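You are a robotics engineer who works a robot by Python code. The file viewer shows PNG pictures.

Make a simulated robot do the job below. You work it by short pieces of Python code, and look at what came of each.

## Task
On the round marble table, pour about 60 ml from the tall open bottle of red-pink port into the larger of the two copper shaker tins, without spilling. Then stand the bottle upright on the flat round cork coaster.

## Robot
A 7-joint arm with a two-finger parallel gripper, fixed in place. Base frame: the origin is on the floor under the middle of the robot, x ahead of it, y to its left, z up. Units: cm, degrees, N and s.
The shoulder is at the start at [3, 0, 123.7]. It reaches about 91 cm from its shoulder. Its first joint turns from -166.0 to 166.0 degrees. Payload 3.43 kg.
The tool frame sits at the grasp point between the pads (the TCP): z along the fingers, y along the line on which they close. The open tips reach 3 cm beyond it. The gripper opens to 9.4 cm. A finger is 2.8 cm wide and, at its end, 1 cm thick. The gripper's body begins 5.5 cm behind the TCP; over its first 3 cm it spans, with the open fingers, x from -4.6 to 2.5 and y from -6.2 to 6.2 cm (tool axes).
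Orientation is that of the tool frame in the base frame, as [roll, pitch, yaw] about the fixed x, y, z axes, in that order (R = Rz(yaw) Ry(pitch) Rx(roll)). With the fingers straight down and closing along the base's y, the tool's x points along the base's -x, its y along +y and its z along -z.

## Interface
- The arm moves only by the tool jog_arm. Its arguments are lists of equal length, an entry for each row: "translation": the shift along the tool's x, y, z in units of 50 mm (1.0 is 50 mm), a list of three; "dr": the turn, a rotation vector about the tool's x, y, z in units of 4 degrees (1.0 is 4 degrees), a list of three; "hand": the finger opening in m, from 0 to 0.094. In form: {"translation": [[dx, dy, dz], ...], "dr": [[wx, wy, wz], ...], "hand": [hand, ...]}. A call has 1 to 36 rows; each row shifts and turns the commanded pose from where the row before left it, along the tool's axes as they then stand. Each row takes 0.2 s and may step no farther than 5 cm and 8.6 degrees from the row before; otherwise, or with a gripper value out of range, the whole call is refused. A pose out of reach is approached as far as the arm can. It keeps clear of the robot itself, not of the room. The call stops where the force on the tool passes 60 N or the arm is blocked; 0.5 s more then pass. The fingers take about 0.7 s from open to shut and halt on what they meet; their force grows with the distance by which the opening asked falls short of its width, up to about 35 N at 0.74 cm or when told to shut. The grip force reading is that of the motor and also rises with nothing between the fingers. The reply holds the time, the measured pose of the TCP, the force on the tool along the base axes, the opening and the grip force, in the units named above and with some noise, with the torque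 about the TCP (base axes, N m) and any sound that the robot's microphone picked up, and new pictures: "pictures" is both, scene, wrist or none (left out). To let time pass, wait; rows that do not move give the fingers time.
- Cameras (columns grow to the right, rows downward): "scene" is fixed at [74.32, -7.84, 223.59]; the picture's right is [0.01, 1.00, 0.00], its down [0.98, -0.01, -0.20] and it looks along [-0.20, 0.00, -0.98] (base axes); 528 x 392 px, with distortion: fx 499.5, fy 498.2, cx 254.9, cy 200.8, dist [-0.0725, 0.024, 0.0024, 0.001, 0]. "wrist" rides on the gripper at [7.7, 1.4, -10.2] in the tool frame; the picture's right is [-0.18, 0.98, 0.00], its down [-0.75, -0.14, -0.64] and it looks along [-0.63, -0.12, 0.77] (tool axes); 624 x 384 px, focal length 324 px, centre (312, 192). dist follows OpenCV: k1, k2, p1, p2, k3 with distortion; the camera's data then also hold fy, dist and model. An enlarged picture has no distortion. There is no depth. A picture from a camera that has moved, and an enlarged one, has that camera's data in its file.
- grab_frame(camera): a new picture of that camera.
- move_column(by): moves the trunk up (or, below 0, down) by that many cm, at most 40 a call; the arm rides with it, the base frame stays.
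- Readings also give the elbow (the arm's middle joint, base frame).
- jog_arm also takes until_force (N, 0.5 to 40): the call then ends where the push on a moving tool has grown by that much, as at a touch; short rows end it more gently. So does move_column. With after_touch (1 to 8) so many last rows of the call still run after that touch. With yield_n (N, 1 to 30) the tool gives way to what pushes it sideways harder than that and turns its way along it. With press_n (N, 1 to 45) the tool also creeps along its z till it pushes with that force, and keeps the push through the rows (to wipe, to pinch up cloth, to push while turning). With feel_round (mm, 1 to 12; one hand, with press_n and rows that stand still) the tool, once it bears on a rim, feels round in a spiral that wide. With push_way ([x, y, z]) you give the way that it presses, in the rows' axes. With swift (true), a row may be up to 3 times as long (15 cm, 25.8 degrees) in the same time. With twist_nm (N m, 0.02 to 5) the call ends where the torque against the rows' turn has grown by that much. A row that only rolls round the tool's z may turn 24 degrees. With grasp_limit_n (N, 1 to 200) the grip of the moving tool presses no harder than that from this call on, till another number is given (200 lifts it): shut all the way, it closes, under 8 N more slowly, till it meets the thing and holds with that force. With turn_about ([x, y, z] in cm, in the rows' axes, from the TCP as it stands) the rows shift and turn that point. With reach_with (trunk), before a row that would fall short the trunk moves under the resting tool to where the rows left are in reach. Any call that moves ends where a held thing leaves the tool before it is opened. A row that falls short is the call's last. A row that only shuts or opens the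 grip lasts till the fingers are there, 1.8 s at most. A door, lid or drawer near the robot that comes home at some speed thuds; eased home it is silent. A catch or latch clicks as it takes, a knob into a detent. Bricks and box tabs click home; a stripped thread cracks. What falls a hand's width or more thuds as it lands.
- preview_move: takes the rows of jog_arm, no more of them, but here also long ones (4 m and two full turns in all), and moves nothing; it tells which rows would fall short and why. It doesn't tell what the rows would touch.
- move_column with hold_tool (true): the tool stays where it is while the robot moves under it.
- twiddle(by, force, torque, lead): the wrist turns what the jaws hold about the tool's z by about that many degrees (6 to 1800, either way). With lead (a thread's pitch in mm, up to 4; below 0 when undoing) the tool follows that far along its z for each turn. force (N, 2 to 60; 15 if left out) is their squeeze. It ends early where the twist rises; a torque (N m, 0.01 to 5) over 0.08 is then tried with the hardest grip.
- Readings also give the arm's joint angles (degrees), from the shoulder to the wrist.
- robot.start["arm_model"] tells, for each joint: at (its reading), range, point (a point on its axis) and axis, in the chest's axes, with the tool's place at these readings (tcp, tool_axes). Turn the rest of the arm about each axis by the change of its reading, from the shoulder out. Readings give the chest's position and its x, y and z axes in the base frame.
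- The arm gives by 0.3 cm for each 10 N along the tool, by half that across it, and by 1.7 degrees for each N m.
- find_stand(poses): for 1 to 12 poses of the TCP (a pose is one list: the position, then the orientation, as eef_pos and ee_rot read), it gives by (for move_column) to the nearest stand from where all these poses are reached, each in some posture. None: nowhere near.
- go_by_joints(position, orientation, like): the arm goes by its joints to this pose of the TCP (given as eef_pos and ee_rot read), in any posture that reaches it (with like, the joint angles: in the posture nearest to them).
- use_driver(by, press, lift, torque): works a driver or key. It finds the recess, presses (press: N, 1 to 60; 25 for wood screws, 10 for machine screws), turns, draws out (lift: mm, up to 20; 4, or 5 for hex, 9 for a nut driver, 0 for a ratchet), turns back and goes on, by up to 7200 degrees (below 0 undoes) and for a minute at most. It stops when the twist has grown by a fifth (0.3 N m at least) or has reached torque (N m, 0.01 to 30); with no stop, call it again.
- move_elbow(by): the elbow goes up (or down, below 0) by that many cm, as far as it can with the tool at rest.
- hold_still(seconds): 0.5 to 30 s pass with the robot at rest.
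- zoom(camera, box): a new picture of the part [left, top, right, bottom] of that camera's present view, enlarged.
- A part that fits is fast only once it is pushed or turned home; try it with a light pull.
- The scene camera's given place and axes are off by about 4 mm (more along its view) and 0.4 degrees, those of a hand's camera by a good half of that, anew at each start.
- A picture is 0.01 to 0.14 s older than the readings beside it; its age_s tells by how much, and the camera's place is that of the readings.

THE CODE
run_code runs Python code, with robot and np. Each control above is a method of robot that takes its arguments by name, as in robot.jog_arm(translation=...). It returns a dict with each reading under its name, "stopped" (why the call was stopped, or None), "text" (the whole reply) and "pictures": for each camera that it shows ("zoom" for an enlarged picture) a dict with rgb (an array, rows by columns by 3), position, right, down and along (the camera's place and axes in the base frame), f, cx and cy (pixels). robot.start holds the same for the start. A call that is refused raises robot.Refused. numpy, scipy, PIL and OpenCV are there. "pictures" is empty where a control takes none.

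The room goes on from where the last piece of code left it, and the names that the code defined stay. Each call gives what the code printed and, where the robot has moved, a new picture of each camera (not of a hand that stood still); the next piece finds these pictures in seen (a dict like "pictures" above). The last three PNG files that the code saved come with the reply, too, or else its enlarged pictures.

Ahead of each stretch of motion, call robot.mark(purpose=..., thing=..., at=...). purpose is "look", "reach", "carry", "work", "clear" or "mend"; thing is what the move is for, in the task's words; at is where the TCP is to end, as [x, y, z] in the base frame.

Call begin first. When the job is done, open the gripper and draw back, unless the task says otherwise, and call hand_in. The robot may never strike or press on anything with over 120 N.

Request:
begin()

```text
The code runs in /workdir/runs/start0.
time_s: 0.0
eef_pos: [43.25, 19.98, 123.53]
ee_rot: [-179.9, -0.1, -179.9]
wrist_force: [-0.1, -0.3, -0.7]
wrist_torque: [-0.01, 0.02, 0.02]
grip_width: 9.41
grip_force: 0.0
joint angles: [-22.9, 16.6, 4.3, 103.3, -1.4, 60.2, 27.6]
elbow: [15.57, 5.68, 157.74]
trunk travel left (down, up): [-24.6, 34.4]
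chest position: [0.1, -0.03, 123.7]
chest axes: [[1.0, 0.0002, -0.0002], [-0.0002, 1.0, -0.0001], [0.0002, 0.0001, 1.0]]
at 0 s; pictures: scene, wrist
```

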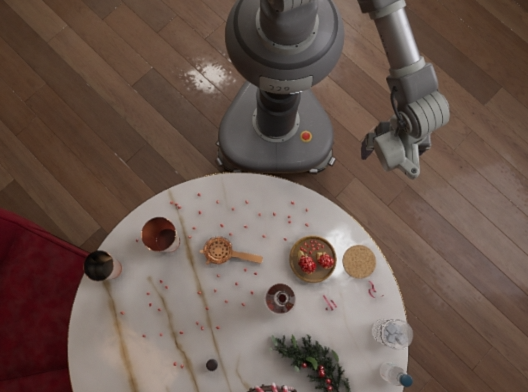

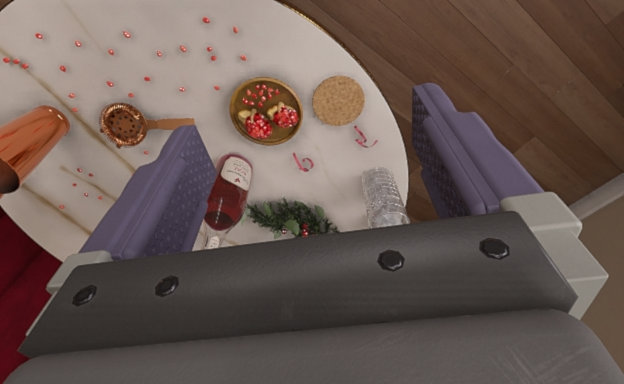

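```python
import numpy as np
from PIL import Image
print(robot.start.keys())
print(robot.start['arm_model'])
for c,p in robot.start['pictures'].items():
    print(c,{k:v for k,v in p.items() if k!='rgb'})
z1=robot.zoom(camera='scene',box=[70,200,200,300])
z2=robot.zoom(camera='scene',box=[250,220,390,330])
z3=robot.zoom(camera='wrist',box=[170,130,290,260])
for i,z in enumerate([z1,z2,z3]):
    p=z['pictures']['zoom']; print({k:v for k,v in p.items() if k!='rgb'},p['rgb'].shape)
    Image.fromarray(p['rgb']).save(f'z{i}.png')
```

```text
dict_keys(['stopped', 'text', 'time_s', 'eef_pos', 'ee_rot', 'wrist_force', 'wrist_torque', 'grip_width', 'grip_force', 'joint angles', 'elbow', 'trunk travel left (down, up)', 'chest position', 'chest axes', 'pictures', 'arm_model'])
{'at': [-22.86, 16.56, 4.26, 103.28, -1.41, 60.2, 27.64], 'range': [[-164.0, 164.0], [-84.0, 118.0], [-147.0, 147.0], [2.0, 147.0], [-164.0, 164.0], [-115.0, 115.0], [-172.0, 172.0]], 'point': [[2.98, -0.01, -16.54], [2.98, -0.01, 0.02], [5.84, 1.2, 10.49], [15.72, 5.67, 33.85], [25.68, 10.78, 31.77], [43.25, 19.98, 20.42], [43.26, 19.98, 13.42]], 'axis': [[0.0002, 0.0001, -1.0], [-0.3886, 0.9214, 0.0], [0.2624, 0.1106, 0.9586], [-0.4531, 0.8912, 0.0211], [0.7689, 0.4027, -0.4966], [-0.464, 0.8858, -0.0003], [0.0005, 0.0, -1.0]], 'slides': [False, False, False, False, False, False, False], 'tcp': [43.26, 19.98, -0.08], 'tool_axes': [[-1.0, -0.0001, -0.0005], [-0.0001, 1.0, 0.0], [0.0005, 0.0, -1.0]]}
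scene {'position': array([ 74.32,  -7.84, 223.59]), 'right': array([0.0132, 0.9999, 0.    ]), 'down': array([ 0.9799, -0.013 , -0.1992]), 'along': array([-0.1992,  0.0026, -0.98  ]), 'f': 499.5, 'cx': 254.9, 'cy': 200.8, 'fy': 498.2, 'dist': array([-0.0725,  0.024 ,  0.0024,  0.001 ,  0.    ]), 'model': 'radial', 'age_s': 0.125}
wrist {'position': array([ 35.83,  21.47, 133.66]), 'right': array([0.1836, 0.983 , 0.0014]), 'down': array([ 0.7534, -0.1416,  0.6422]), 'along': array([ 0.6316, -0.1169, -0.7665]), 'f': 324.2, 'cx': 312.0, 'cy': 192.0, 'age_s': 0.11}
{'position': array([ 74.32,  -7.84, 223.59]), 'right': array([0.0132, 0.9999, 0.    ]), 'down': array([ 0.9799, -0.013 , -0.1992]), 'along': array([-0.1992,  0.0026, -0.98  ]), 'f': 1935.2, 'cx': 733.2, 'cy': 3.6, 'age_s': 0.125} (393, 528, 3)
{'position': array([ 74.32,  -7.84, 223.59]), 'right': array([0.0132, 0.9999, 0.    ]), 'down': array([ 0.9799, -0.013 , -0.1992]), 'along': array([-0.1992,  0.0026, -0.98  ]), 'f': 1765.1, 'cx': 32.1, 'cy': -68.2, 'age_s': 0.125} (393, 528, 3)
{'position': array([ 35.83,  21.47, 133.66]), 'right': array([0.1836, 0.983 , 0.0014]), 'down': array([ 0.7534, -0.1416,  0.6422]), 'along': array([ 0.6316, -0.1169, -0.7665]), 'f': 957.6, 'cx': 554.2, 'cy': 183.1, 'age_s': 0.11} (384, 624, 3)
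at 0 s; pictures: z0.png, z1.png, z2.png
```

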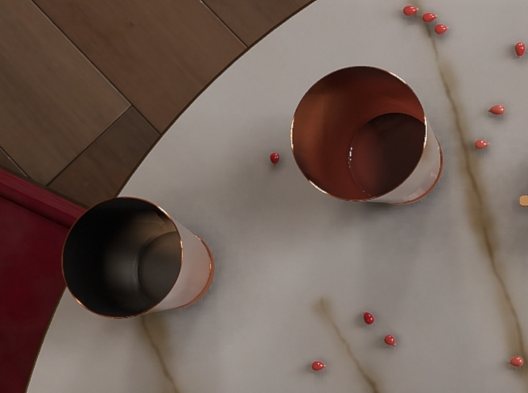

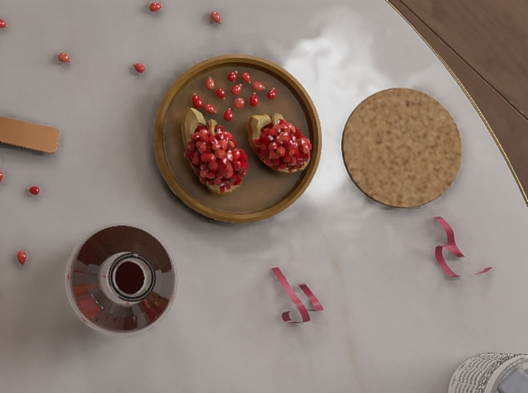

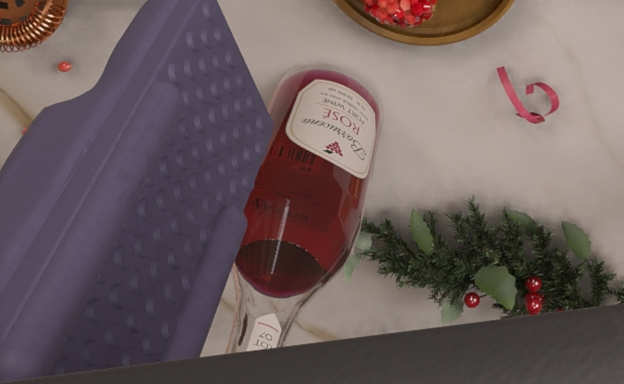

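```python
import cv2
from scipy.spatial.transform import Rotation as Rot
from scipy.optimize import least_squares
def ray(p,u,v):
    if 'dist' in p:
        K=np.array([[p['f'],0,p['cx']],[0,p['fy'],p['cy']],[0,0,1]])
        x,y=cv2.undistortPoints(np.array([[[u,v]]],float),K,np.array(p['dist']))[0,0]
    else:
        x=(u-p['cx'])/p['f'];y=(v-p['cy'])/p['f']
    d=x*np.array(p['right'])+y*np.array(p['down'])+np.array(p['along'])
    return np.array(p['position'],float),d/np.linalg.norm(d)
def onz(p,u,v,z):
    o,d=ray(p,u,v); return o+d*(z-o[2])/d[2]
def proj(p,X):
    X=np.atleast_2d(X)-p['position']
    c=np.stack([X@p['right'],X@p['down'],X@p['along']],1)
    if 'dist' in p:
        K=np.array([[p['f'],0,p['cx']],[0,p['fy'],p['cy']],[0,0,1]])
        return cv2.projectPoints(c,np.zeros(3),np.zeros(3),K,np.array(p['dist']))[0][:,0]
    return np.stack([c[:,0]/c[:,2]*p['f']+p['cx'],c[:,1]/c[:,2]*p['f']+p['cy']],1)
def tri(*obs):
    A=np.zeros((3,3));b=np.zeros(3);rs=[ray(*o) for o in obs]
    for o,d in rs:
        M=np.eye(3)-np.outer(d,d);A+=M;b+=M@o
    X=np.linalg.solve(A,b)
    return X,[np.linalg.norm(np.cross(X-o,d)) for o,d in rs]
def zoom(cam,box,name=None):
    p=robot.zoom(camera=cam,box=box)['pictures']['zoom']
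    if name: Image.fromarray(p['rgb']).save(name)
    return p
np.set_printoptions(precision=2,suppress=True,linewidth=150)
S0=robot.start['pictures']['scene'];W0=robot.start['pictures']['wrist']
Zs1=z1['pictures']['zoom'];Zs2=z2['pictures']['zoom'];Zw1=z3['pictures']['zoom']
Zw2=zoom('wrist',[0,80,160,200],'a.png')
Zw3=zoom('wrist',[210,60,400,180],'b.png')
Zs3=zoom('scene',[60,160,420,392],'c.png')
print(tri((S0,359,261),(W0,339,100)))
```

```text
(array([62.62, 22.43, 75.64]), [np.float64(0.702289010210687), np.float64(0.7022890102106812)])
at 0 s; pictures: a.png, b.png, c.png
```

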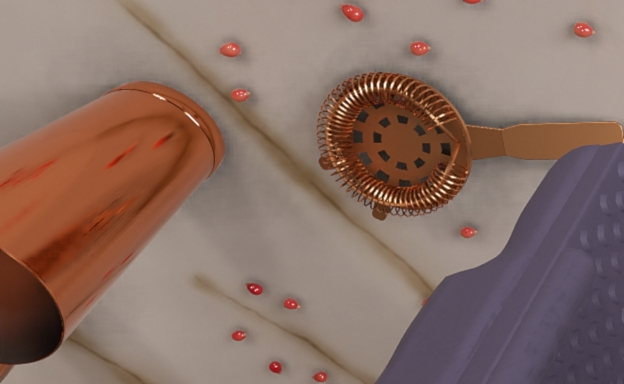

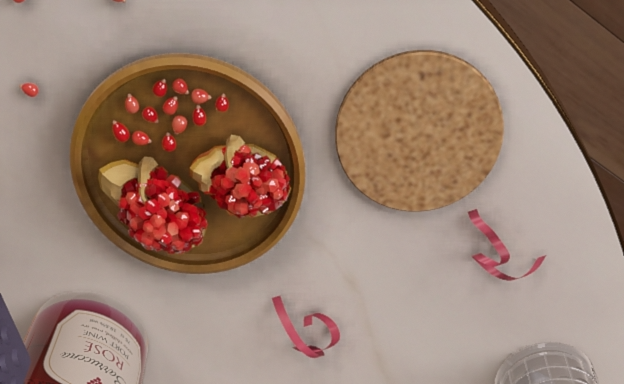

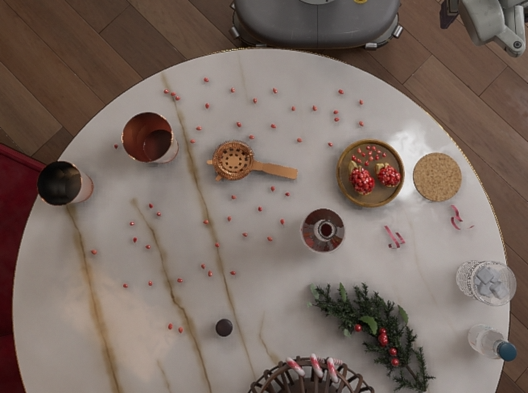

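```python
pairs=[((Zs1,497,110),(Zw2,230,49)),((Zs1,481,145),(Zw2,240,95)),((Zs1,368,318),(Zw2,255,289)),((Zs1,390,340),(Zw2,291,304)),((Zs1,318,366),(Zw2,239,336)),
((Zs2,139,68),(Zw3,30,89)),((Zs2,402,147),(Zw3,420,130)),((Zs2,275,268),(Zw3,276,297)),((Zs2,437,218),(Zw3,473,211)),((Zs2,490,268),(Zw3,544,257))]
for a,b in pairs: print(tri(a,b))
for z in (75,88,90,92,94):
    print(z,'tinA',onz(Zs1,358,133,z),onz(Zs1,291,133,z)-onz(Zs1,426,133,z),'tinB',onz(Zs1,122,257,z),onz(Zs1,62,257,z)-onz(Zs1,183,257,z))
for z in (75,90,100,105): print(z,onz(Zs2,122,280,z),onz(Zs2,132,277,z))
Zs4=zoom('scene',[255,275,310,320],'a.png')
Zs5=zoom('scene',[130,210,190,260],'b.png')
Zs6=zoom('scene',[330,60,480,200],'c.png')
```

```text
(array([ 52.21, -25.85,  76.81]), [np.float64(0.40196148840767915), np.float64(0.4019614884076843)])
(array([ 54.86, -27.06,  76.83]), [np.float64(0.4376266326456572), np.float64(0.4376266326456502)])
(array([ 67.81, -35.43,  76.55]), [np.float64(0.4174379798956297), np.float64(0.41743797989565173)])
(array([ 69.44, -33.78,  76.56]), [np.float64(0.4590564648904791), np.float64(0.45905646489046753)])
(array([ 71.29, -39.1 ,  76.57]), [np.float64(0.4456052281559402), np.float64(0.44560522815595294)])
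(array([55.82,  0.9 , 76.83]), [np.float64(0.5851753763046326), np.float64(0.5851753763046298)])
(array([62.73, 22.43, 75.72]), [np.float64(0.767370631274314), np.float64(0.7673706312743299)])
(array([72.44, 11.49, 75.95]), [np.float64(0.7165644540138975), np.float64(0.7165644540138896)])
(array([68.66, 25.  , 75.6 ]), [np.float64(0.7722272036809684), np.float64(0.7722272036809736)])
(array([72.85, 29.18, 75.46]), [np.float64(0.7372170814567176), np.float64(0.7372170814567337)])
75 tinA [ 53.94 -36.58  75.  ] [ -0.14 -10.43   0.  ] tinB [ 63.23 -54.35  75.  ] [-0.12 -9.23 -0.  ]
88 tinA [ 55.72 -34.07  88.  ] [-0.13 -9.52  0.  ] tinB [ 64.2  -50.28  88.  ] [-0.11 -8.43  0.  ]
90 tinA [ 56.   -33.68  90.  ] [-0.12 -9.38  0.  ] tinB [ 64.35 -49.65  90.  ] [-0.11 -8.3   0.  ]
92 tinA [ 56.27 -33.29  92.  ] [-0.12 -9.24  0.  ] tinB [ 64.5  -49.03  92.  ] [-0.11 -8.18  0.  ]
94 tinA [ 56.55 -32.91  94.  ] [-0.12 -9.1   0.  ] tinB [ 64.65 -48.4   94.  ] [-0.11 -8.05  0.  ]
75 [73.56 -0.41 75.  ] [73.33  0.42 75.  ]
90 [73.64 -1.16 90.  ] [73.43 -0.41 90.  ]
100 [ 73.69  -1.66 100.  ] [ 73.49  -0.97 100.  ]
105 [ 73.71  -1.91 105.  ] [ 73.53  -1.25 105.  ]
at 0 s; pictures: a.png, b.png, c.png
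```

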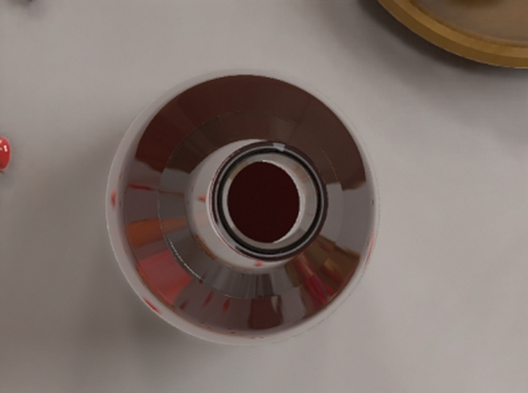

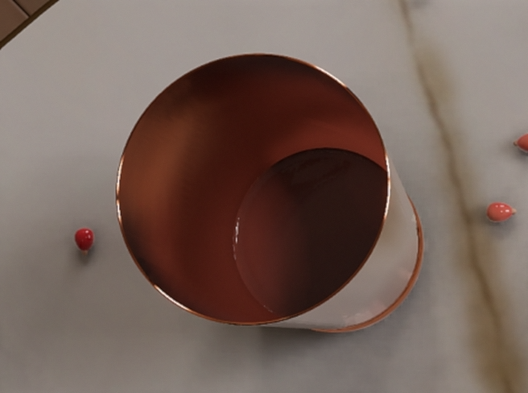

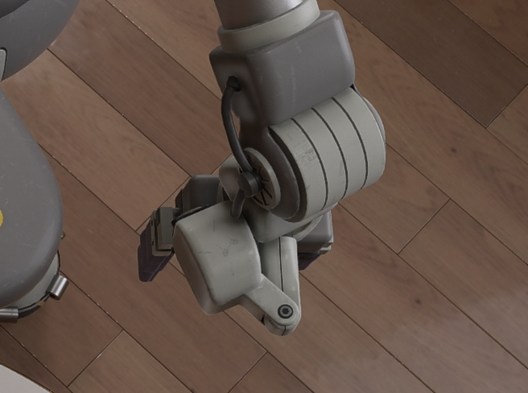

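```python
def mosaic(cam,box,k=4):
    base=robot.grab_frame(camera=cam)['pictures'][cam]
    H,W=base['rgb'].shape[:2]
    l,t,r,b=box
    f=base['f']*k; cx=(base['cx']-l)*k; cy=(base['cy']-t)*k
    out=np.zeros((int((b-t)*k),int((r-l)*k),3),np.float32); wt=np.zeros(out.shape[:2],np.float32)
    w,h=W/k,H/k
    nx=int(np.ceil((r-l-w)/(w*0.85)))+1 if r-l>w else 1
    ny=int(np.ceil((b-t-h)/(h*0.85)))+1 if b-t>h else 1
    for x in np.linspace(l,max(l,r-w),nx):
        for y in np.linspace(t,max(t,b-h),ny):
            p=zoom(cam,[int(x),int(y),min(W,int(x+w)),min(H,int(y+h))])
            s=f/p['f']; M=np.array([[s,0,cx-s*p['cx']],[0,s,cy-s*p['cy']]])
            hh,ww=p['rgb'].shape[:2]
            m=np.outer(np.minimum(np.arange(hh),np.arange(hh)[::-1]),np.minimum(np.arange(ww),np.arange(ww)[::-1])).astype(np.float32)
            mw=cv2.warpAffine(m,M,out.shape[1::-1]); out+=cv2.warpAffine(p['rgb'].astype(np.float32),M,out.shape[1::-1],flags=cv2.INTER_CUBIC)*mw[...,None]; wt+=mw
    q={kk:np.array(base[kk]) for kk in ('position','right','down','along')}
    q.update(f=f,cx=cx,cy=cy,rgb=np.clip(out/np.maximum(wt,1e-6)[...,None],0,255).astype(np.uint8))
    return q
MS=mosaic('scene',[70,170,420,392],4); Image.fromarray(MS['rgb']).save('ms.png')
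MW0=mosaic('wrist',[0,0,420,260],3); Image.fromarray(MW0['rgb']).save('mw0.png')
for i in range(4):
    r=robot.hold_still(seconds=1.0); print(r['time_s'],r['wrist_force'],r['wrist_torque'],r['eef_pos'],r['ee_rot'])
print(r['text'])
```

```text
1.0 [0.1, -0.4, 0.5] [0.04, 0.02, 0.03] [43.25, 19.97, 123.53] [-179.9, -0.1, -179.9]
2.0 [-0.4, -0.3, 0.9] [0.0, 0.03, 0.0] [43.25, 19.97, 123.53] [-179.9, -0.1, -179.9]
3.0 [0.0, -0.3, -0.4] [-0.03, 0.01, -0.02] [43.25, 19.97, 123.53] [-179.9, -0.1, -179.9]
4.0 [-0.6, -0.5, -0.5] [-0.04, 0.03, -0.02] [43.25, 19.97, 123.53] [-179.9, -0.1, -179.9]
time_s: 4.0
eef_pos: [43.25, 19.97, 123.53]
ee_rot: [-179.9, -0.1, -179.9]
wrist_force: [-0.6, -0.5, -0.5]
mean force: [0.3, 0.13, 0.04]
wrist_torque: [-0.04, 0.03, -0.02]
grip_width: 9.41
grip_force: 0.0
joint angles: [-22.9, 16.6, 4.3, 103.3, -1.4, 60.2, 27.6]
elbow: [15.57, 5.68, 157.74]
trunk travel left (down, up): [-24.6, 34.4]
chest position: [0.1, -0.03, 123.7]
chest axes: [[1.0, 0.0, -0.0002], [0.0, 1.0, -0.0001], [0.0002, 0.0001, 1.0]]
at 4 s; pictures: scene, wrist, ms.png, mw0.png
```

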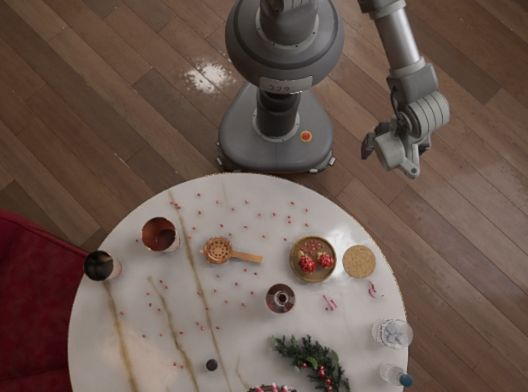

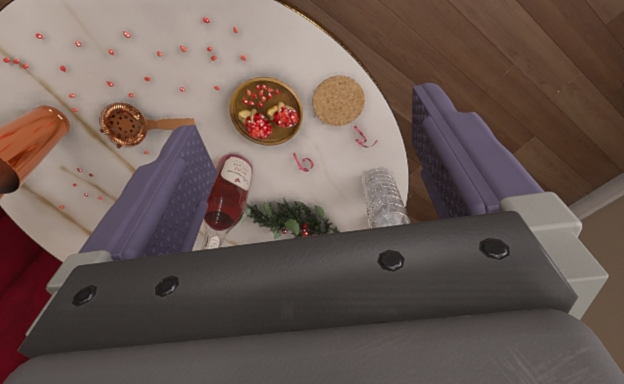

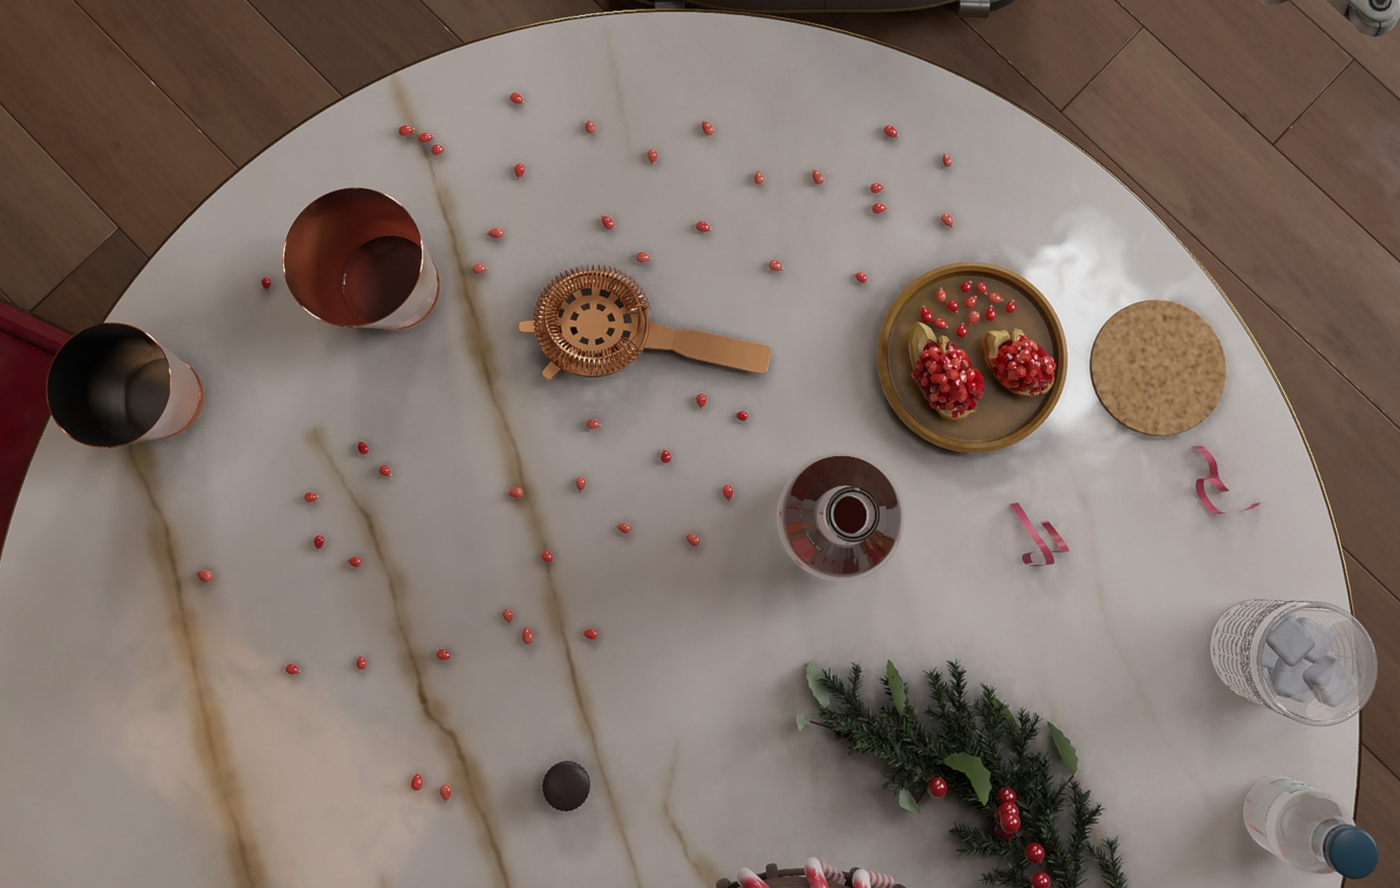

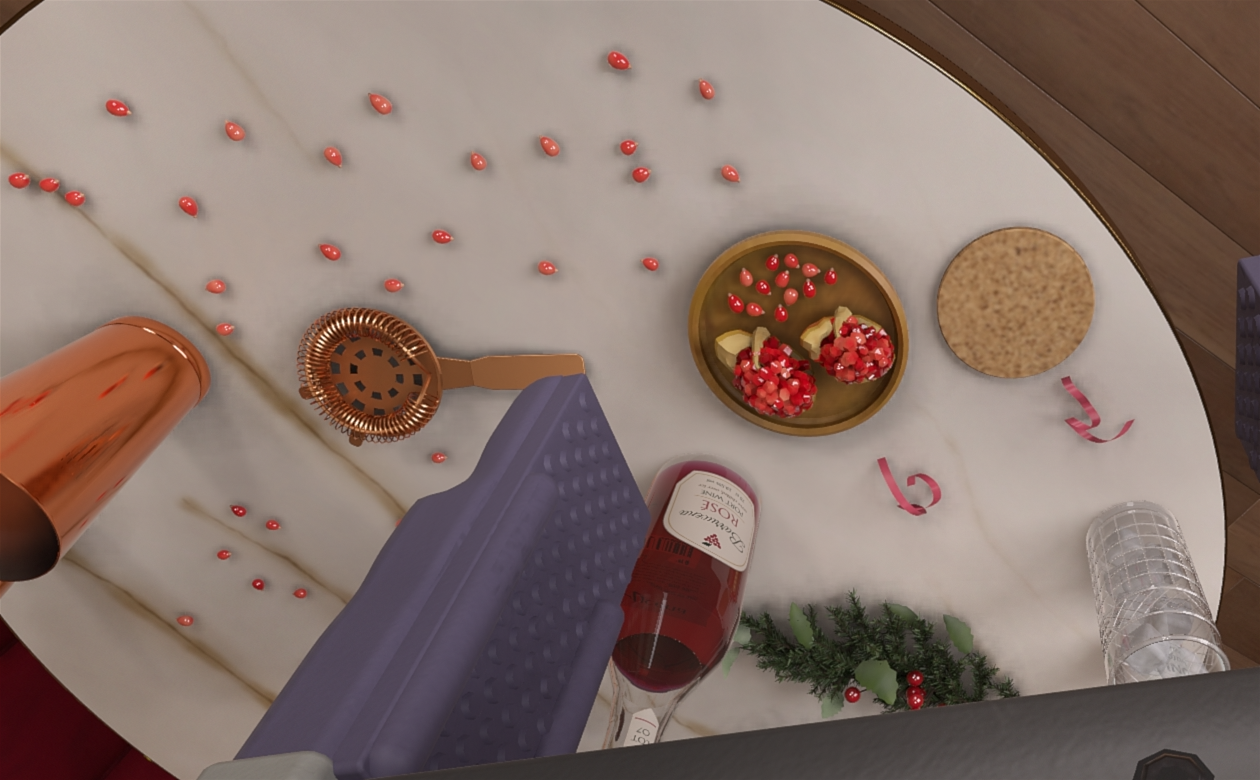

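```python
def seeds(p,amin,amax):
    a=p['rgb'].astype(float); m=((a[...,0]-a[...,1])>45)&((a[...,1]-a[...,2])<22)
    m=cv2.morphologyEx(m.astype(np.uint8),cv2.MORPH_CLOSE,np.ones((3,3),np.uint8))
    cs,_=cv2.findContours(m,cv2.RETR_EXTERNAL,cv2.CHAIN_APPROX_NONE); o=[]
    for c in cs:
        h=cv2.convexHull(c); M=cv2.moments(h)
        if amin<M['m00']<amax: o.append([M['m10']/M['m00'],M['m01']/M['m00']])
    return np.array(o)
ss=seeds(MS,40,160); PS=np.array([onz(MS,*u,76.5) for u in ss])
ok=(np.linalg.norm(PS[:,:2]-[62,9],axis=1)>8)&(np.linalg.norm(PS[:,:2]-[55,-35],axis=1)>7)&(PS[:,0]<96)&~((PS[:,0]>88)&(PS[:,1]>-10))
ss=ss[ok];PS=PS[ok];print(len(ss))
def match(p,amin,amax,P,z,tol=1.6):
    sw=seeds(p,amin,amax); out=[]
    Q=np.array([onz(p,*u,z) for u in sw])
    for u,q in zip(sw,Q):
        d=np.linalg.norm(P[:,:2]-q[:2],axis=1); i=d.argmin()
        if d[i]<tol and np.sort(d)[1]>d[i]+0.8 and np.sort(np.linalg.norm(P-P[i],axis=1))[1]>2: out.append((i,u))
    return out
m0=match(MW0,60,500,PS,76.5); print(len(m0))
def RT(r): return Rot.from_euler('xyz',r['ee_rot'],degrees=True).as_matrix()
def corrS(p,x):
    q=dict(p);R=Rot.from_rotvec(np.radians(x[3:6])).as_matrix()
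    q['position']=np.array(p['position'])+x[:3]
    for k in('right','down','along'): q[k]=R@np.array(p[k])
    return q
def corrW(p,x):
    q=dict(p);C=np.stack([p['right'],p['down'],p['along']],1);C2=C@Rot.from_rotvec(np.radians(x[3:6])).as_matrix()
    q['position']=np.array(p['position'])+C@x[:3]
    q['right'],q['down'],q['along']=C2.T
    return q
def BA(views,extra=None):
    n=len(ss)
    def res(x):
        xs,xw,z=x[:6],x[6:12],x[12];P=np.c_[x[13:].reshape(n,2),np.full(n,z)]
        r=[(proj(corrS(MS,xs),P)-ss).ravel()/0.7]
        for p,m in views:
            r.append((proj(corrW(p,xw),P[[i for i,_ in m]])-np.array([u for _,u in m])).ravel()/1.0)
        r+= [xs/np.array([.3,.3,.5,.25,.25,.25]),xw/np.array([.15,.15,.25,.15,.15,.15])]
        if extra: r.append(extra(x))
        return np.concatenate(r)
    s=least_squares(res,np.r_[np.zeros(12),76.3,PS[:,:2].ravel()],loss='soft_l1',f_scale=2)
    cov=np.linalg.inv(s.jac.T@s.jac)
    print(s.x[:13],'\n',np.sqrt(np.diag(cov))[:15],'rms',np.sqrt(np.mean(s.fun**2)),np.abs(s.fun).max())
    return s.x[:6],s.x[6:12],s.x[12],np.c_[s.x[13:].reshape(n,2),np.full(n,s.x[12])]
xs,xw,zs,PS2=BA([(MW0,m0)])
cS=lambda p:corrS(p,xs); cW=lambda p:corrW(p,xw)
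print('coaster',tri((cS(MS),1158,367),(cW(MW0),1016,303)))
for z in (94,105): print(onz(cS(Zs4),243,206,z),onz(cS(Zs4),107,206,z)-onz(cS(Zs4),380,206,z),onz(cS(Zs4),270,200,z),onz(cS(Zs4),213,200,z)-onz(cS(Zs4),328,200,z))
AM=robot.start['arm_model']
def fk(q,h=123.7):
    R=np.eye(3);t=np.zeros(3);pts=[]
    for i in range(7):
        a=np.array(AM['axis'][i]);p=np.array(AM['point'][i]);pts.append(R@p+t+[0,0,h])
        Ri=Rot.from_rotvec(a/np.linalg.norm(a)*np.radians(q[i]-AM['at'][i])).as_matrix()
        t=R@(p-Ri@p)+t;R=R@Ri
    return R@np.array(AM['tcp'])+t+[0,0,h],R@np.array(AM['tool_axes']).T,np.array(pts)
def ik(P,R,q0,h=123.7):
    rg=np.array(AM['range'])
    def f(q):
        p,r,_=fk(q,h);return np.r_[p-P,Rot.from_matrix(r@R.T).as_rotvec()*57,(q-q0)*0.003]
    s=least_squares(f,np.clip(q0,rg[:,0]+.1,rg[:,1]-.1),bounds=(rg[:,0],rg[:,1]));return s.x,np.abs(s.fun[:6]).max()
def Rg(yaw,pitch):
    R0=np.array([[0,0,1],[0,1,0],[-1,0,0]],float)
    return Rot.from_euler('z',yaw,degrees=True).as_matrix()@Rot.from_euler('y',pitch,degrees=True).as_matrix()@R0
q=np.array(AM['at'])
for P,R in [((50,6,107),Rg(0,52)),((62,-1,91),Rg(0,15)),((73,-1,88),Rg(0,15)),((62,-16,96),Rot.from_euler('z',-15,degrees=True).as_matrix()@Rot.from_euler('x',75,degrees=True).as_matrix()@Rg(0,15)),((62,22,89),Rg(15,15))]:
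    q,e=ik(np.array(P),R,q);print(P,q,round(e,2),fk(q)[2][[3,5]].ravel())
```

```text
53
23
[-0.04 -0.22 -0.15 -0.44  0.02  0.16  0.05  0.01 -0.03  0.01  0.04  0.05 75.42] 
 [0.28 0.31 0.48 0.15 0.14 0.14 0.15 0.15 0.24 0.11 0.13 0.13 0.49 0.41 0.37] rms 0.19152399999762446 1.7606971710445607
coaster (array([62.81, 21.81, 75.03]), [np.float64(0.001883805689616666), np.float64(0.0018838056896199609)])
[73.49 -2.64 94.  ] [-0.08 -8.03  0.  ] [73.33 -1.84 94.  ] [-0.04 -3.38  0.  ]
[ 73.56  -3.1  105.  ] [-0.08 -7.35  0.  ] [ 73.41  -2.37 105.  ] [-0.03 -3.1   0.  ]
(50, 6, 107) [-24.07  29.68 -16.05 132.92  -0.26 -18.93  12.98] 0.0 [ 22.71   7.67 153.57  37.38   6.   123.16]
(62, -1, 91) [-12.87  76.17 -15.2  106.68   4.91 -75.52  15.43] 0.0 [ 38.5    7.1  128.92  42.2   -1.    96.31]
(73, -1, 88) [ -9.87  84.81 -15.42  79.27   4.66 -57.23  14.52] 0.0 [ 39.19   5.29 123.43  53.2   -1.    93.31]
(62, -16, 96) [ 23.45  73.18   1.27 103.41 -22.63 -82.52  75.68] 0.0 [ 35.98 -14.22 130.68  41.55 -15.83  97.37]
(62, 22, 89) [-28.14  78.63  -6.01  96.22  10.67 -68.73   5.  ] 0.0 [ 35.28  16.83 127.25  42.87  16.88  94.31]
at 4 s; pictures: none, as the robot has not moved
```

```python
from scipy.spatial.transform import Slerp
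cmdP=np.array(r['eef_pos'],float);cmdR=RT(r)
def rows(poses,P0=None,R0=None):
    P=cmdP.copy() if P0 is None else P0;R=cmdR.copy() if R0 is None else R0;T=[];D=[]
    for p,Rn in poses:
        T.append((R.T@(np.array(p)-P)/5).tolist());D.append((np.degrees(Rot.from_matrix(R.T@Rn).as_rotvec())/4).tolist());P=np.array(p,float);R=Rn
    return T,D
def show(r): print({k:r.get(k) for k in('stopped','time_s','eef_pos','ee_rot','wrist_force','mean force','wrist_torque','grip_width','grip_force','joint angles','elbow')})
def go(poses,hand,quiet=False,**kw):
    global cmdP,cmdR,last
    T,D=rows(poses)
    h=[hand]*len(T) if np.isscalar(hand) else list(hand)
    r=robot.jog_arm(translation=T,dr=D,hand=h,**kw);last=r
    if r['stopped']: cmdP=np.array(r['eef_pos'],float);cmdR=RT(r);print('STOP',r['text'])
    else: cmdP=np.array(poses[-1][0],float);cmdR=poses[-1][1]
    if not quiet:
        show(r);print('err',np.array(r['eef_pos'])-cmdP,np.degrees(Rot.from_matrix(RT(r)@cmdR.T).as_rotvec()))
    return r
def prev(poses,hand=0.094):
    T,D=rows(poses);print(robot.preview_move(translation=T,dr=D,hand=[hand]*len(T))['text'])
def ease(n):
    t=np.arange(1,n+1)/n;return t*t*(3-2*t)
def bez(pts,s):
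    pts=[np.array(p,float) for p in pts]
    while len(pts)>1: pts=[a+(b-a)*s for a,b in zip(pts[:-1],pts[1:])]
    return pts[0]
def sl(R0,R1,s): return R0@Rot.from_rotvec(Rot.from_matrix(R0.T@R1).as_rotvec()*np.clip(s,0,1)).as_matrix()
path=[(bez([cmdP,(47,4,110),(54,-1.5,99)],s),sl(cmdR,Rg(0,30),s)) for s in ease(15)]
prev(path)
robot.mark(purpose='reach',thing='bottle of port',at=[73,-2.5,87.5])
r=go(path,0.094)
MW1=mosaic('wrist',[0,0,624,260],3); Image.fromarray(MW1['rgb']).save('mw1.png')
```

```text
every row is in reach
{'stopped': None, 'time_s': 7.7, 'eef_pos': [54.24, -1.57, 98.93], 'ee_rot': [179.8, 59.9, 179.6], 'wrist_force': [-0.4, -0.9, -0.7], 'mean force': None, 'wrist_torque': [-0.01, 0.03, -0.01], 'grip_width': 9.41, 'grip_force': 0.1, 'joint angles': [-24.4, 57.9, -28.3, 130.1, -5.5, -64.0, 27.2], 'elbow': [33.07, 11.83, 140.05]}
err [ 0.24 -0.07 -0.07] [ 0.1   0.1  -0.23]
at 8 s; pictures: scene, wrist, mw1.png
```

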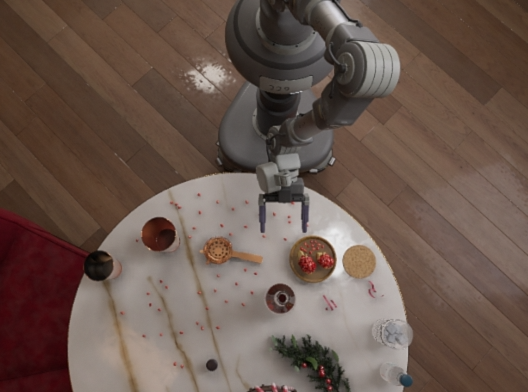

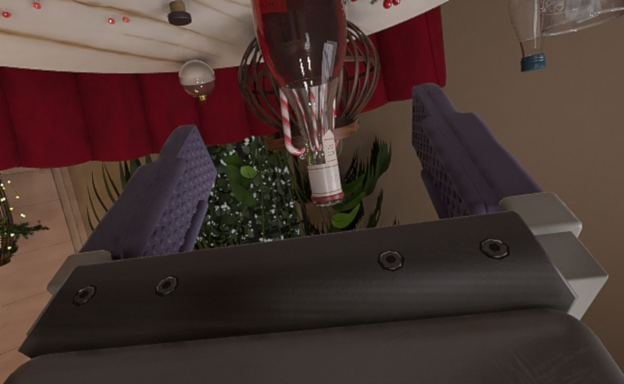

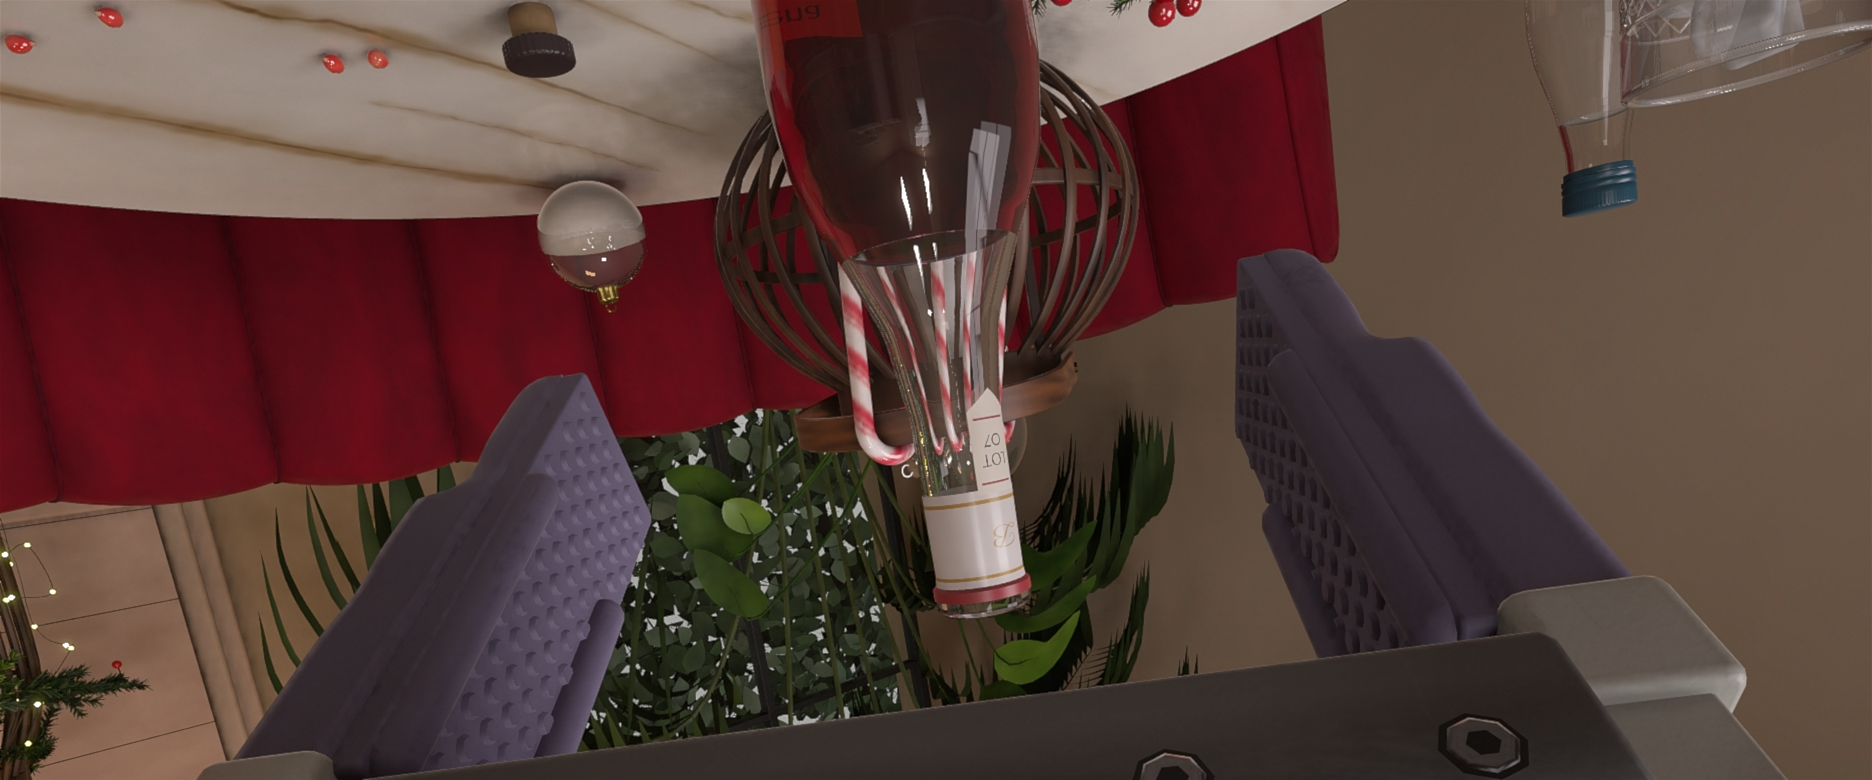

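```python
r1=r
m1=match(MW1,100,700,PS2,zs,tol=1.5);print([(i,u) for i,u in m1])
xs,xw,zs,PS2=BA([(MW0,m0),(MW1,m1)])
print('top',tri((cS(Zs4),270,200),(cW(MW1),984,608)))
def rect(p,O,ex,ey,xr,yr,k=40,grid=1):
    X,Y=np.meshgrid(np.arange(xr[0],xr[1],1/k),np.arange(yr[1],yr[0],-1/k))
    uv=proj(p,np.array(O)+X.reshape(-1,1)*np.array(ex)+Y.reshape(-1,1)*np.array(ey)).astype(np.float32)
    im=cv2.remap(p['rgb'],uv[:,0].reshape(X.shape),uv[:,1].reshape(X.shape),cv2.INTER_CUBIC)
    im=np.clip((im/255.)**0.7*255,0,255).astype(np.uint8)
    if grid:
        for x in range(int(np.ceil(xr[0])),int(xr[1])+1,grid):
            for y in range(int(np.ceil(yr[0])),int(yr[1])+1,grid): cv2.circle(im,(int(round((x-xr[0])*k)),int(round((yr[1]-y)*k))),1,(0,255,0),-1)
            cv2.putText(im,str(x),(int((x-xr[0])*k)-6,12),0,.4,(0,255,255))
        for y in range(int(np.ceil(yr[0])),int(yr[1])+1,grid): cv2.putText(im,str(y),(0,int((yr[1]-y)*k)+4),0,.4,(0,255,255))
    return im
B=tri((cS(Zs4),270,200),(cW(MW1),984,608))[0]
ims=[]
for p in (cW(MW1),cW(MW0)):
    d=B-p['position'];d[2]=0;d/=np.linalg.norm(d)
    ims.append(rect(p,[B[0],B[1],75],np.cross(d,[0,0,1]),[0,0,1],(-6,6),(-7,32),k=32))
Image.fromarray(np.hstack(ims)).save('a.png')
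Zs7=zoom('scene',[235,160,335,240],'b.png')
Zw4=mosaic('wrist',[240,0,400,220],6);p=cW(Zw4);d=B-p['position'];d[2]=0;d/=np.linalg.norm(d)
Image.fromarray(rect(p,[B[0],B[1],75],np.cross(d,[0,0,1]),[0,0,1],(-6,6),(9,31),k=60)).save('c.png')
for sgn in(-1,1): print(proj(cS(Zs7),np.array(r1['eef_pos'])+RT(r1)@[0,sgn*4.705,3]))
```

```text
[(np.int64(1), array([333.46,  63.3 ])), (np.int64(0), array([377.23,  58.71])), (np.int64(2), array([18.13, 43.89])), (np.int64(3), array([110.53,  16.92]))]
[ 0.04 -0.22 -0.1  -0.4  -0.07  0.34  0.07  0.1   0.1  -0.    0.18 -0.07 75.28] 
 [0.27 0.31 0.44 0.14 0.11 0.09 0.15 0.14 0.16 0.1  0.11 0.1  0.16 0.2  0.27] rms 0.2554262021868713 1.5961585673304113
top (array([ 73.64,  -2.31, 104.16]), [np.float64(0.07365948334146652), np.float64(0.07365948334146241)])
[[165.06 349.28]]
[[345.96 348.46]]
at 8 s; pictures: a.png, b.png, c.png
```

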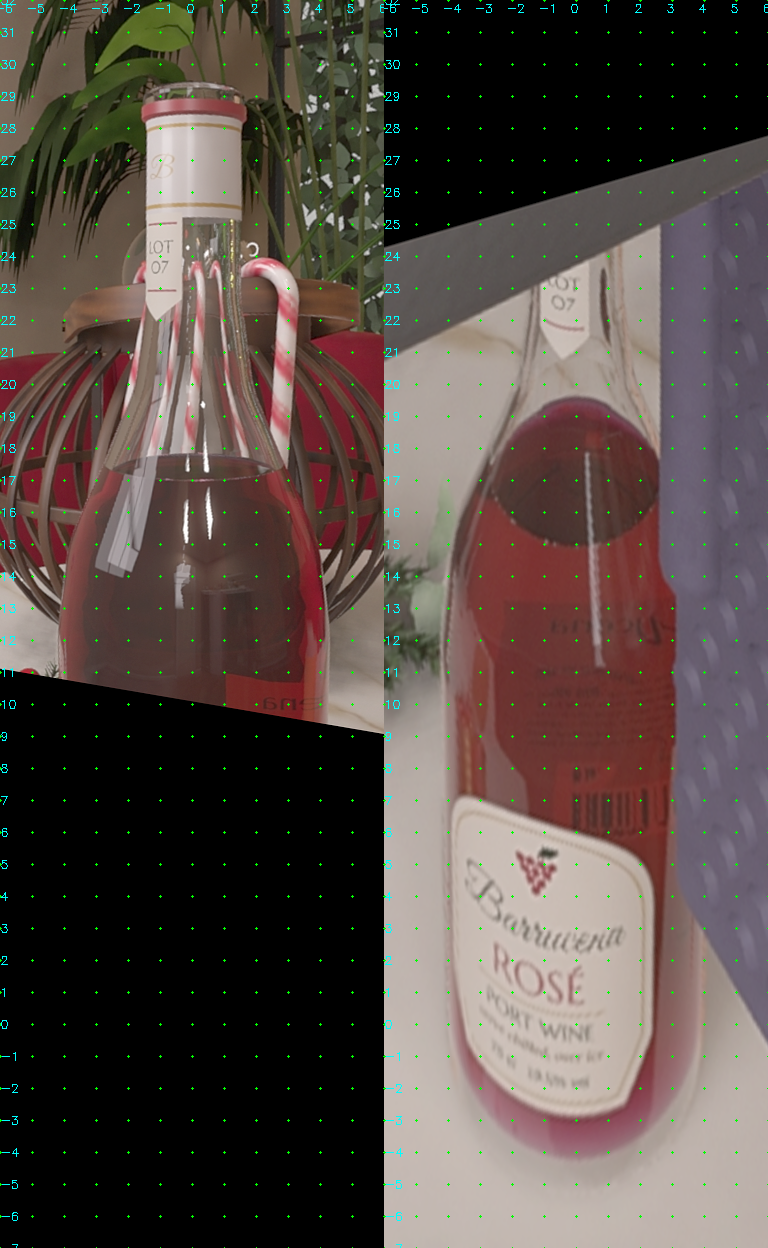

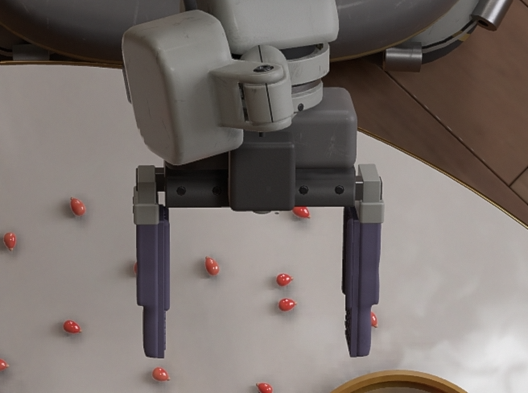

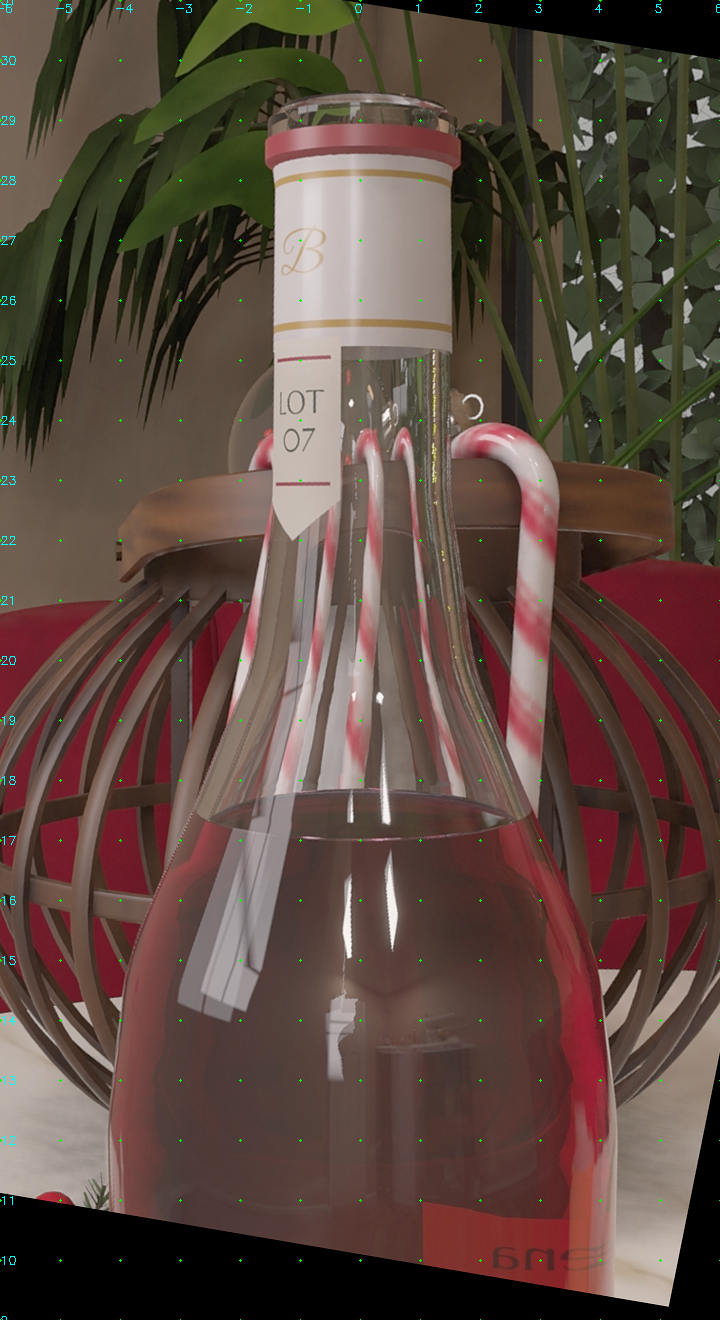

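```python
def sync(r=None):
    global cmdP,cmdR
    r=r or last;cmdP=np.array(r['eef_pos'],float);cmdR=RT(r)
sync()
path=[(bez([cmdP,(59,-2.35,90.5),(67,-2.35,87.6)],s),sl(cmdR,Rg(0,20),s)) for s in ease(9)]
prev(path+[((72.9,-2.35,85.7),Rg(0,20))])
r=go(path,0.094)
Zs8=zoom('scene',[235,225,335,320],'b.png')
for sgn in(-1,1): print(proj(cS(Zs8),np.array(r['eef_pos'])+RT(r)@[0,sgn*4.705,3]),proj(cS(Zs8),[73.6,-2.35+sgn*4.15,87]))
```

```text
every row is in reach
{'stopped': None, 'time_s': 9.9, 'eef_pos': [66.93, -2.1, 87.69], 'ee_rot': [179.5, 69.9, 179.7], 'wrist_force': [-0.9, 0.1, -1.3], 'mean force': None, 'wrist_torque': [-0.01, 0.01, 0.0], 'grip_width': 9.41, 'grip_force': 0.0, 'joint angles': [-17.3, 82.2, -24.3, 94.2, 4.0, -62.0, 25.5], 'elbow': [38.59, 9.31, 125.7]}
err [-0.07  0.25  0.09] [0.17 0.1  0.17]
[[173.08 242.88]] [[178.24 302.21]]
[[316.04 241.34]] [[305.36 301.25]]
at 10 s; pictures: scene, wrist, b.png
```

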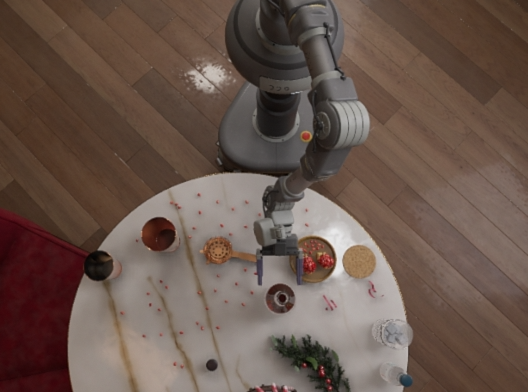

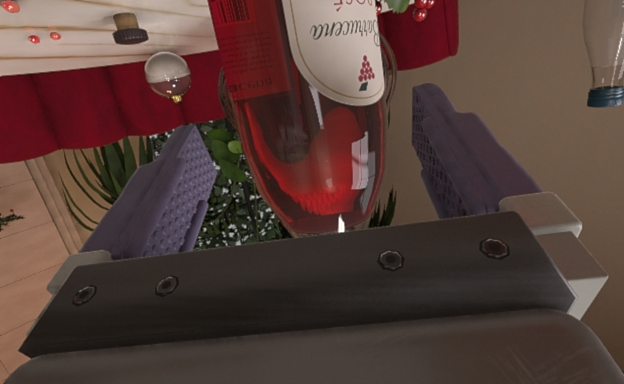

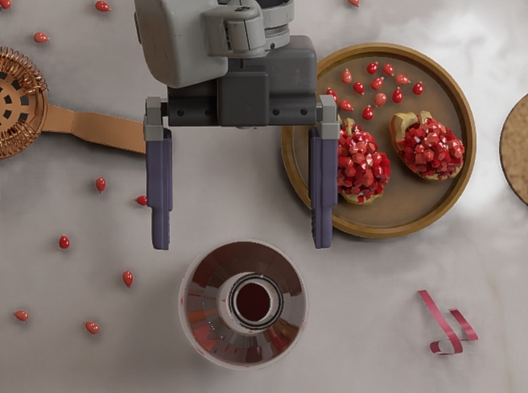

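```python
r2=r
MW2=mosaic('wrist',[150,0,480,250],3);p=cW(MW2)
d=np.array([73.6,-2.35,0])-p['position'];d[2]=0;D=np.linalg.norm(d);d/=D
print(D,p['position'],RT(r).T@(MW2['position']-r['eef_pos']))
Image.fromarray(rect(p,[73.6,-2.35,75],np.cross(d,[0,0,1]),[0,0,1],(-6,6),(5,18),k=60)).save('a.png')
R=RT(r)
Image.fromarray(rect(p,np.array(r['eef_pos'])+R[:,2]*3,-R[:,1],-R[:,0],(-7,7),(-3,3),k=60)).save('b.png')
Zs9=zoom('scene',[245,260,320,320],'c.png')
g=robot.grab_frame(camera='wrist');print(g['text'])
```

```text
18.710604522868977 [54.97 -0.65 84.15] [  7.58   1.43 -10.03]
taken
at 10 s; pictures: a.png, b.png, c.png
```

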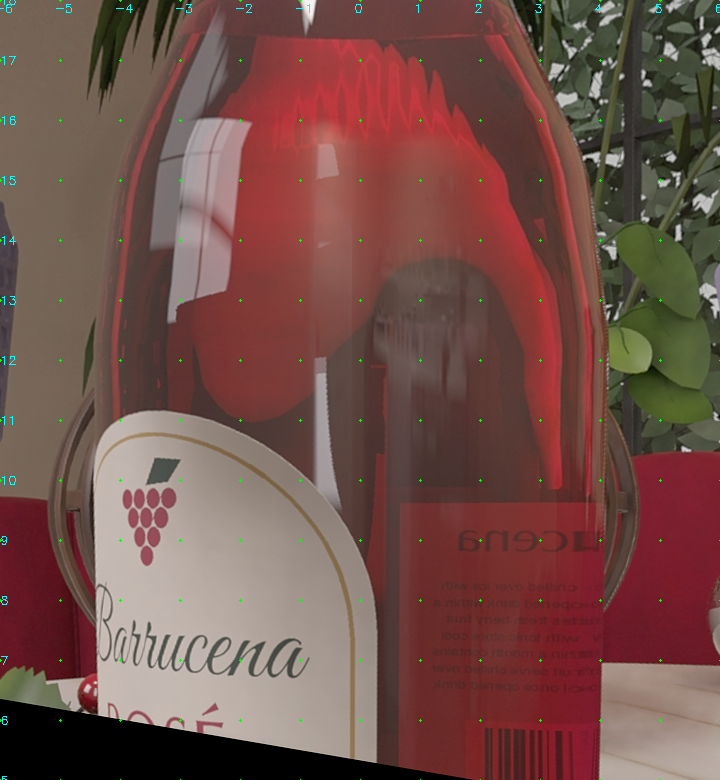

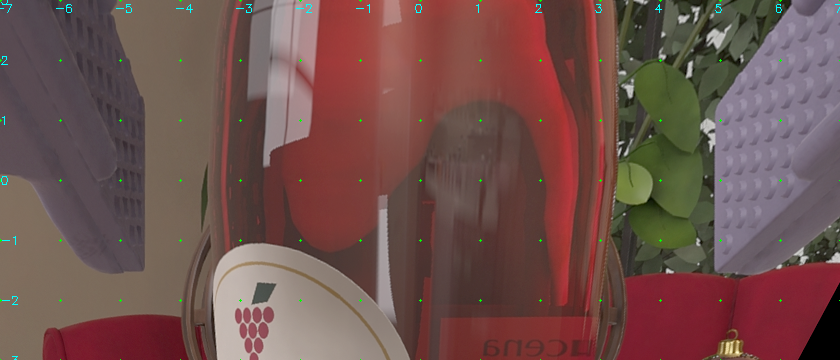

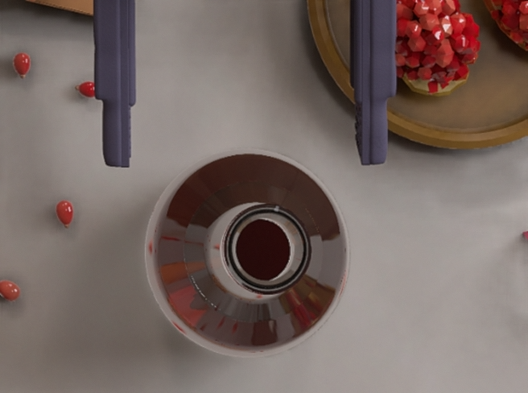

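```python
sync()
path=[(bez([cmdP,(72.9,-2.05,85.7)],s),sl(cmdR,Rg(0,20),s)) for s in ease(6)]
r=go(path,0.094)
if not r['stopped'] and abs(r['eef_pos'][1]+2.05)<0.3 and np.linalg.norm(r['wrist_force'])<4:
    r=go([(cmdP,cmdR)]*5,[0.089,0.084,0.079,0.072,0.0])
rg=r
Zs10=zoom('scene',[245,260,320,320],'c.png')
```

```text
{'stopped': None, 'time_s': 11.6, 'eef_pos': [72.9, -2.09, 85.72], 'ee_rot': [-179.0, 70.4, -179.0], 'wrist_force': [-0.6, 0.0, 0.4], 'mean force': None, 'wrist_torque': [0.03, 0.03, -0.03], 'grip_width': 9.41, 'grip_force': 0.1, 'joint angles': [-15.1, 88.3, -25.3, 77.6, 4.9, -52.1, 25.2], 'elbow': [38.6, 8.07, 121.21]}
err [ 0.   -0.04  0.02] [-0.34 -0.4   0.06]
{'stopped': None, 'time_s': 13.2, 'eef_pos': [72.93, -2.05, 85.77], 'ee_rot': [-178.9, 70.5, -178.8], 'wrist_force': [-0.5, 0.2, 2.2], 'mean force': [-0.18, 0.49, 1.13], 'wrist_torque': [0.0, -0.04, 0.04], 'grip_width': 8.55, 'grip_force': 34.4, 'joint angles': [-15.1, 88.3, -25.3, 77.6, 4.9, -52.0, 25.2], 'elbow': [38.6, 8.07, 121.21]}
err [0.03 0.   0.07] [-0.37 -0.5   0.16]
at 13 s; pictures: scene, wrist, c.png
```

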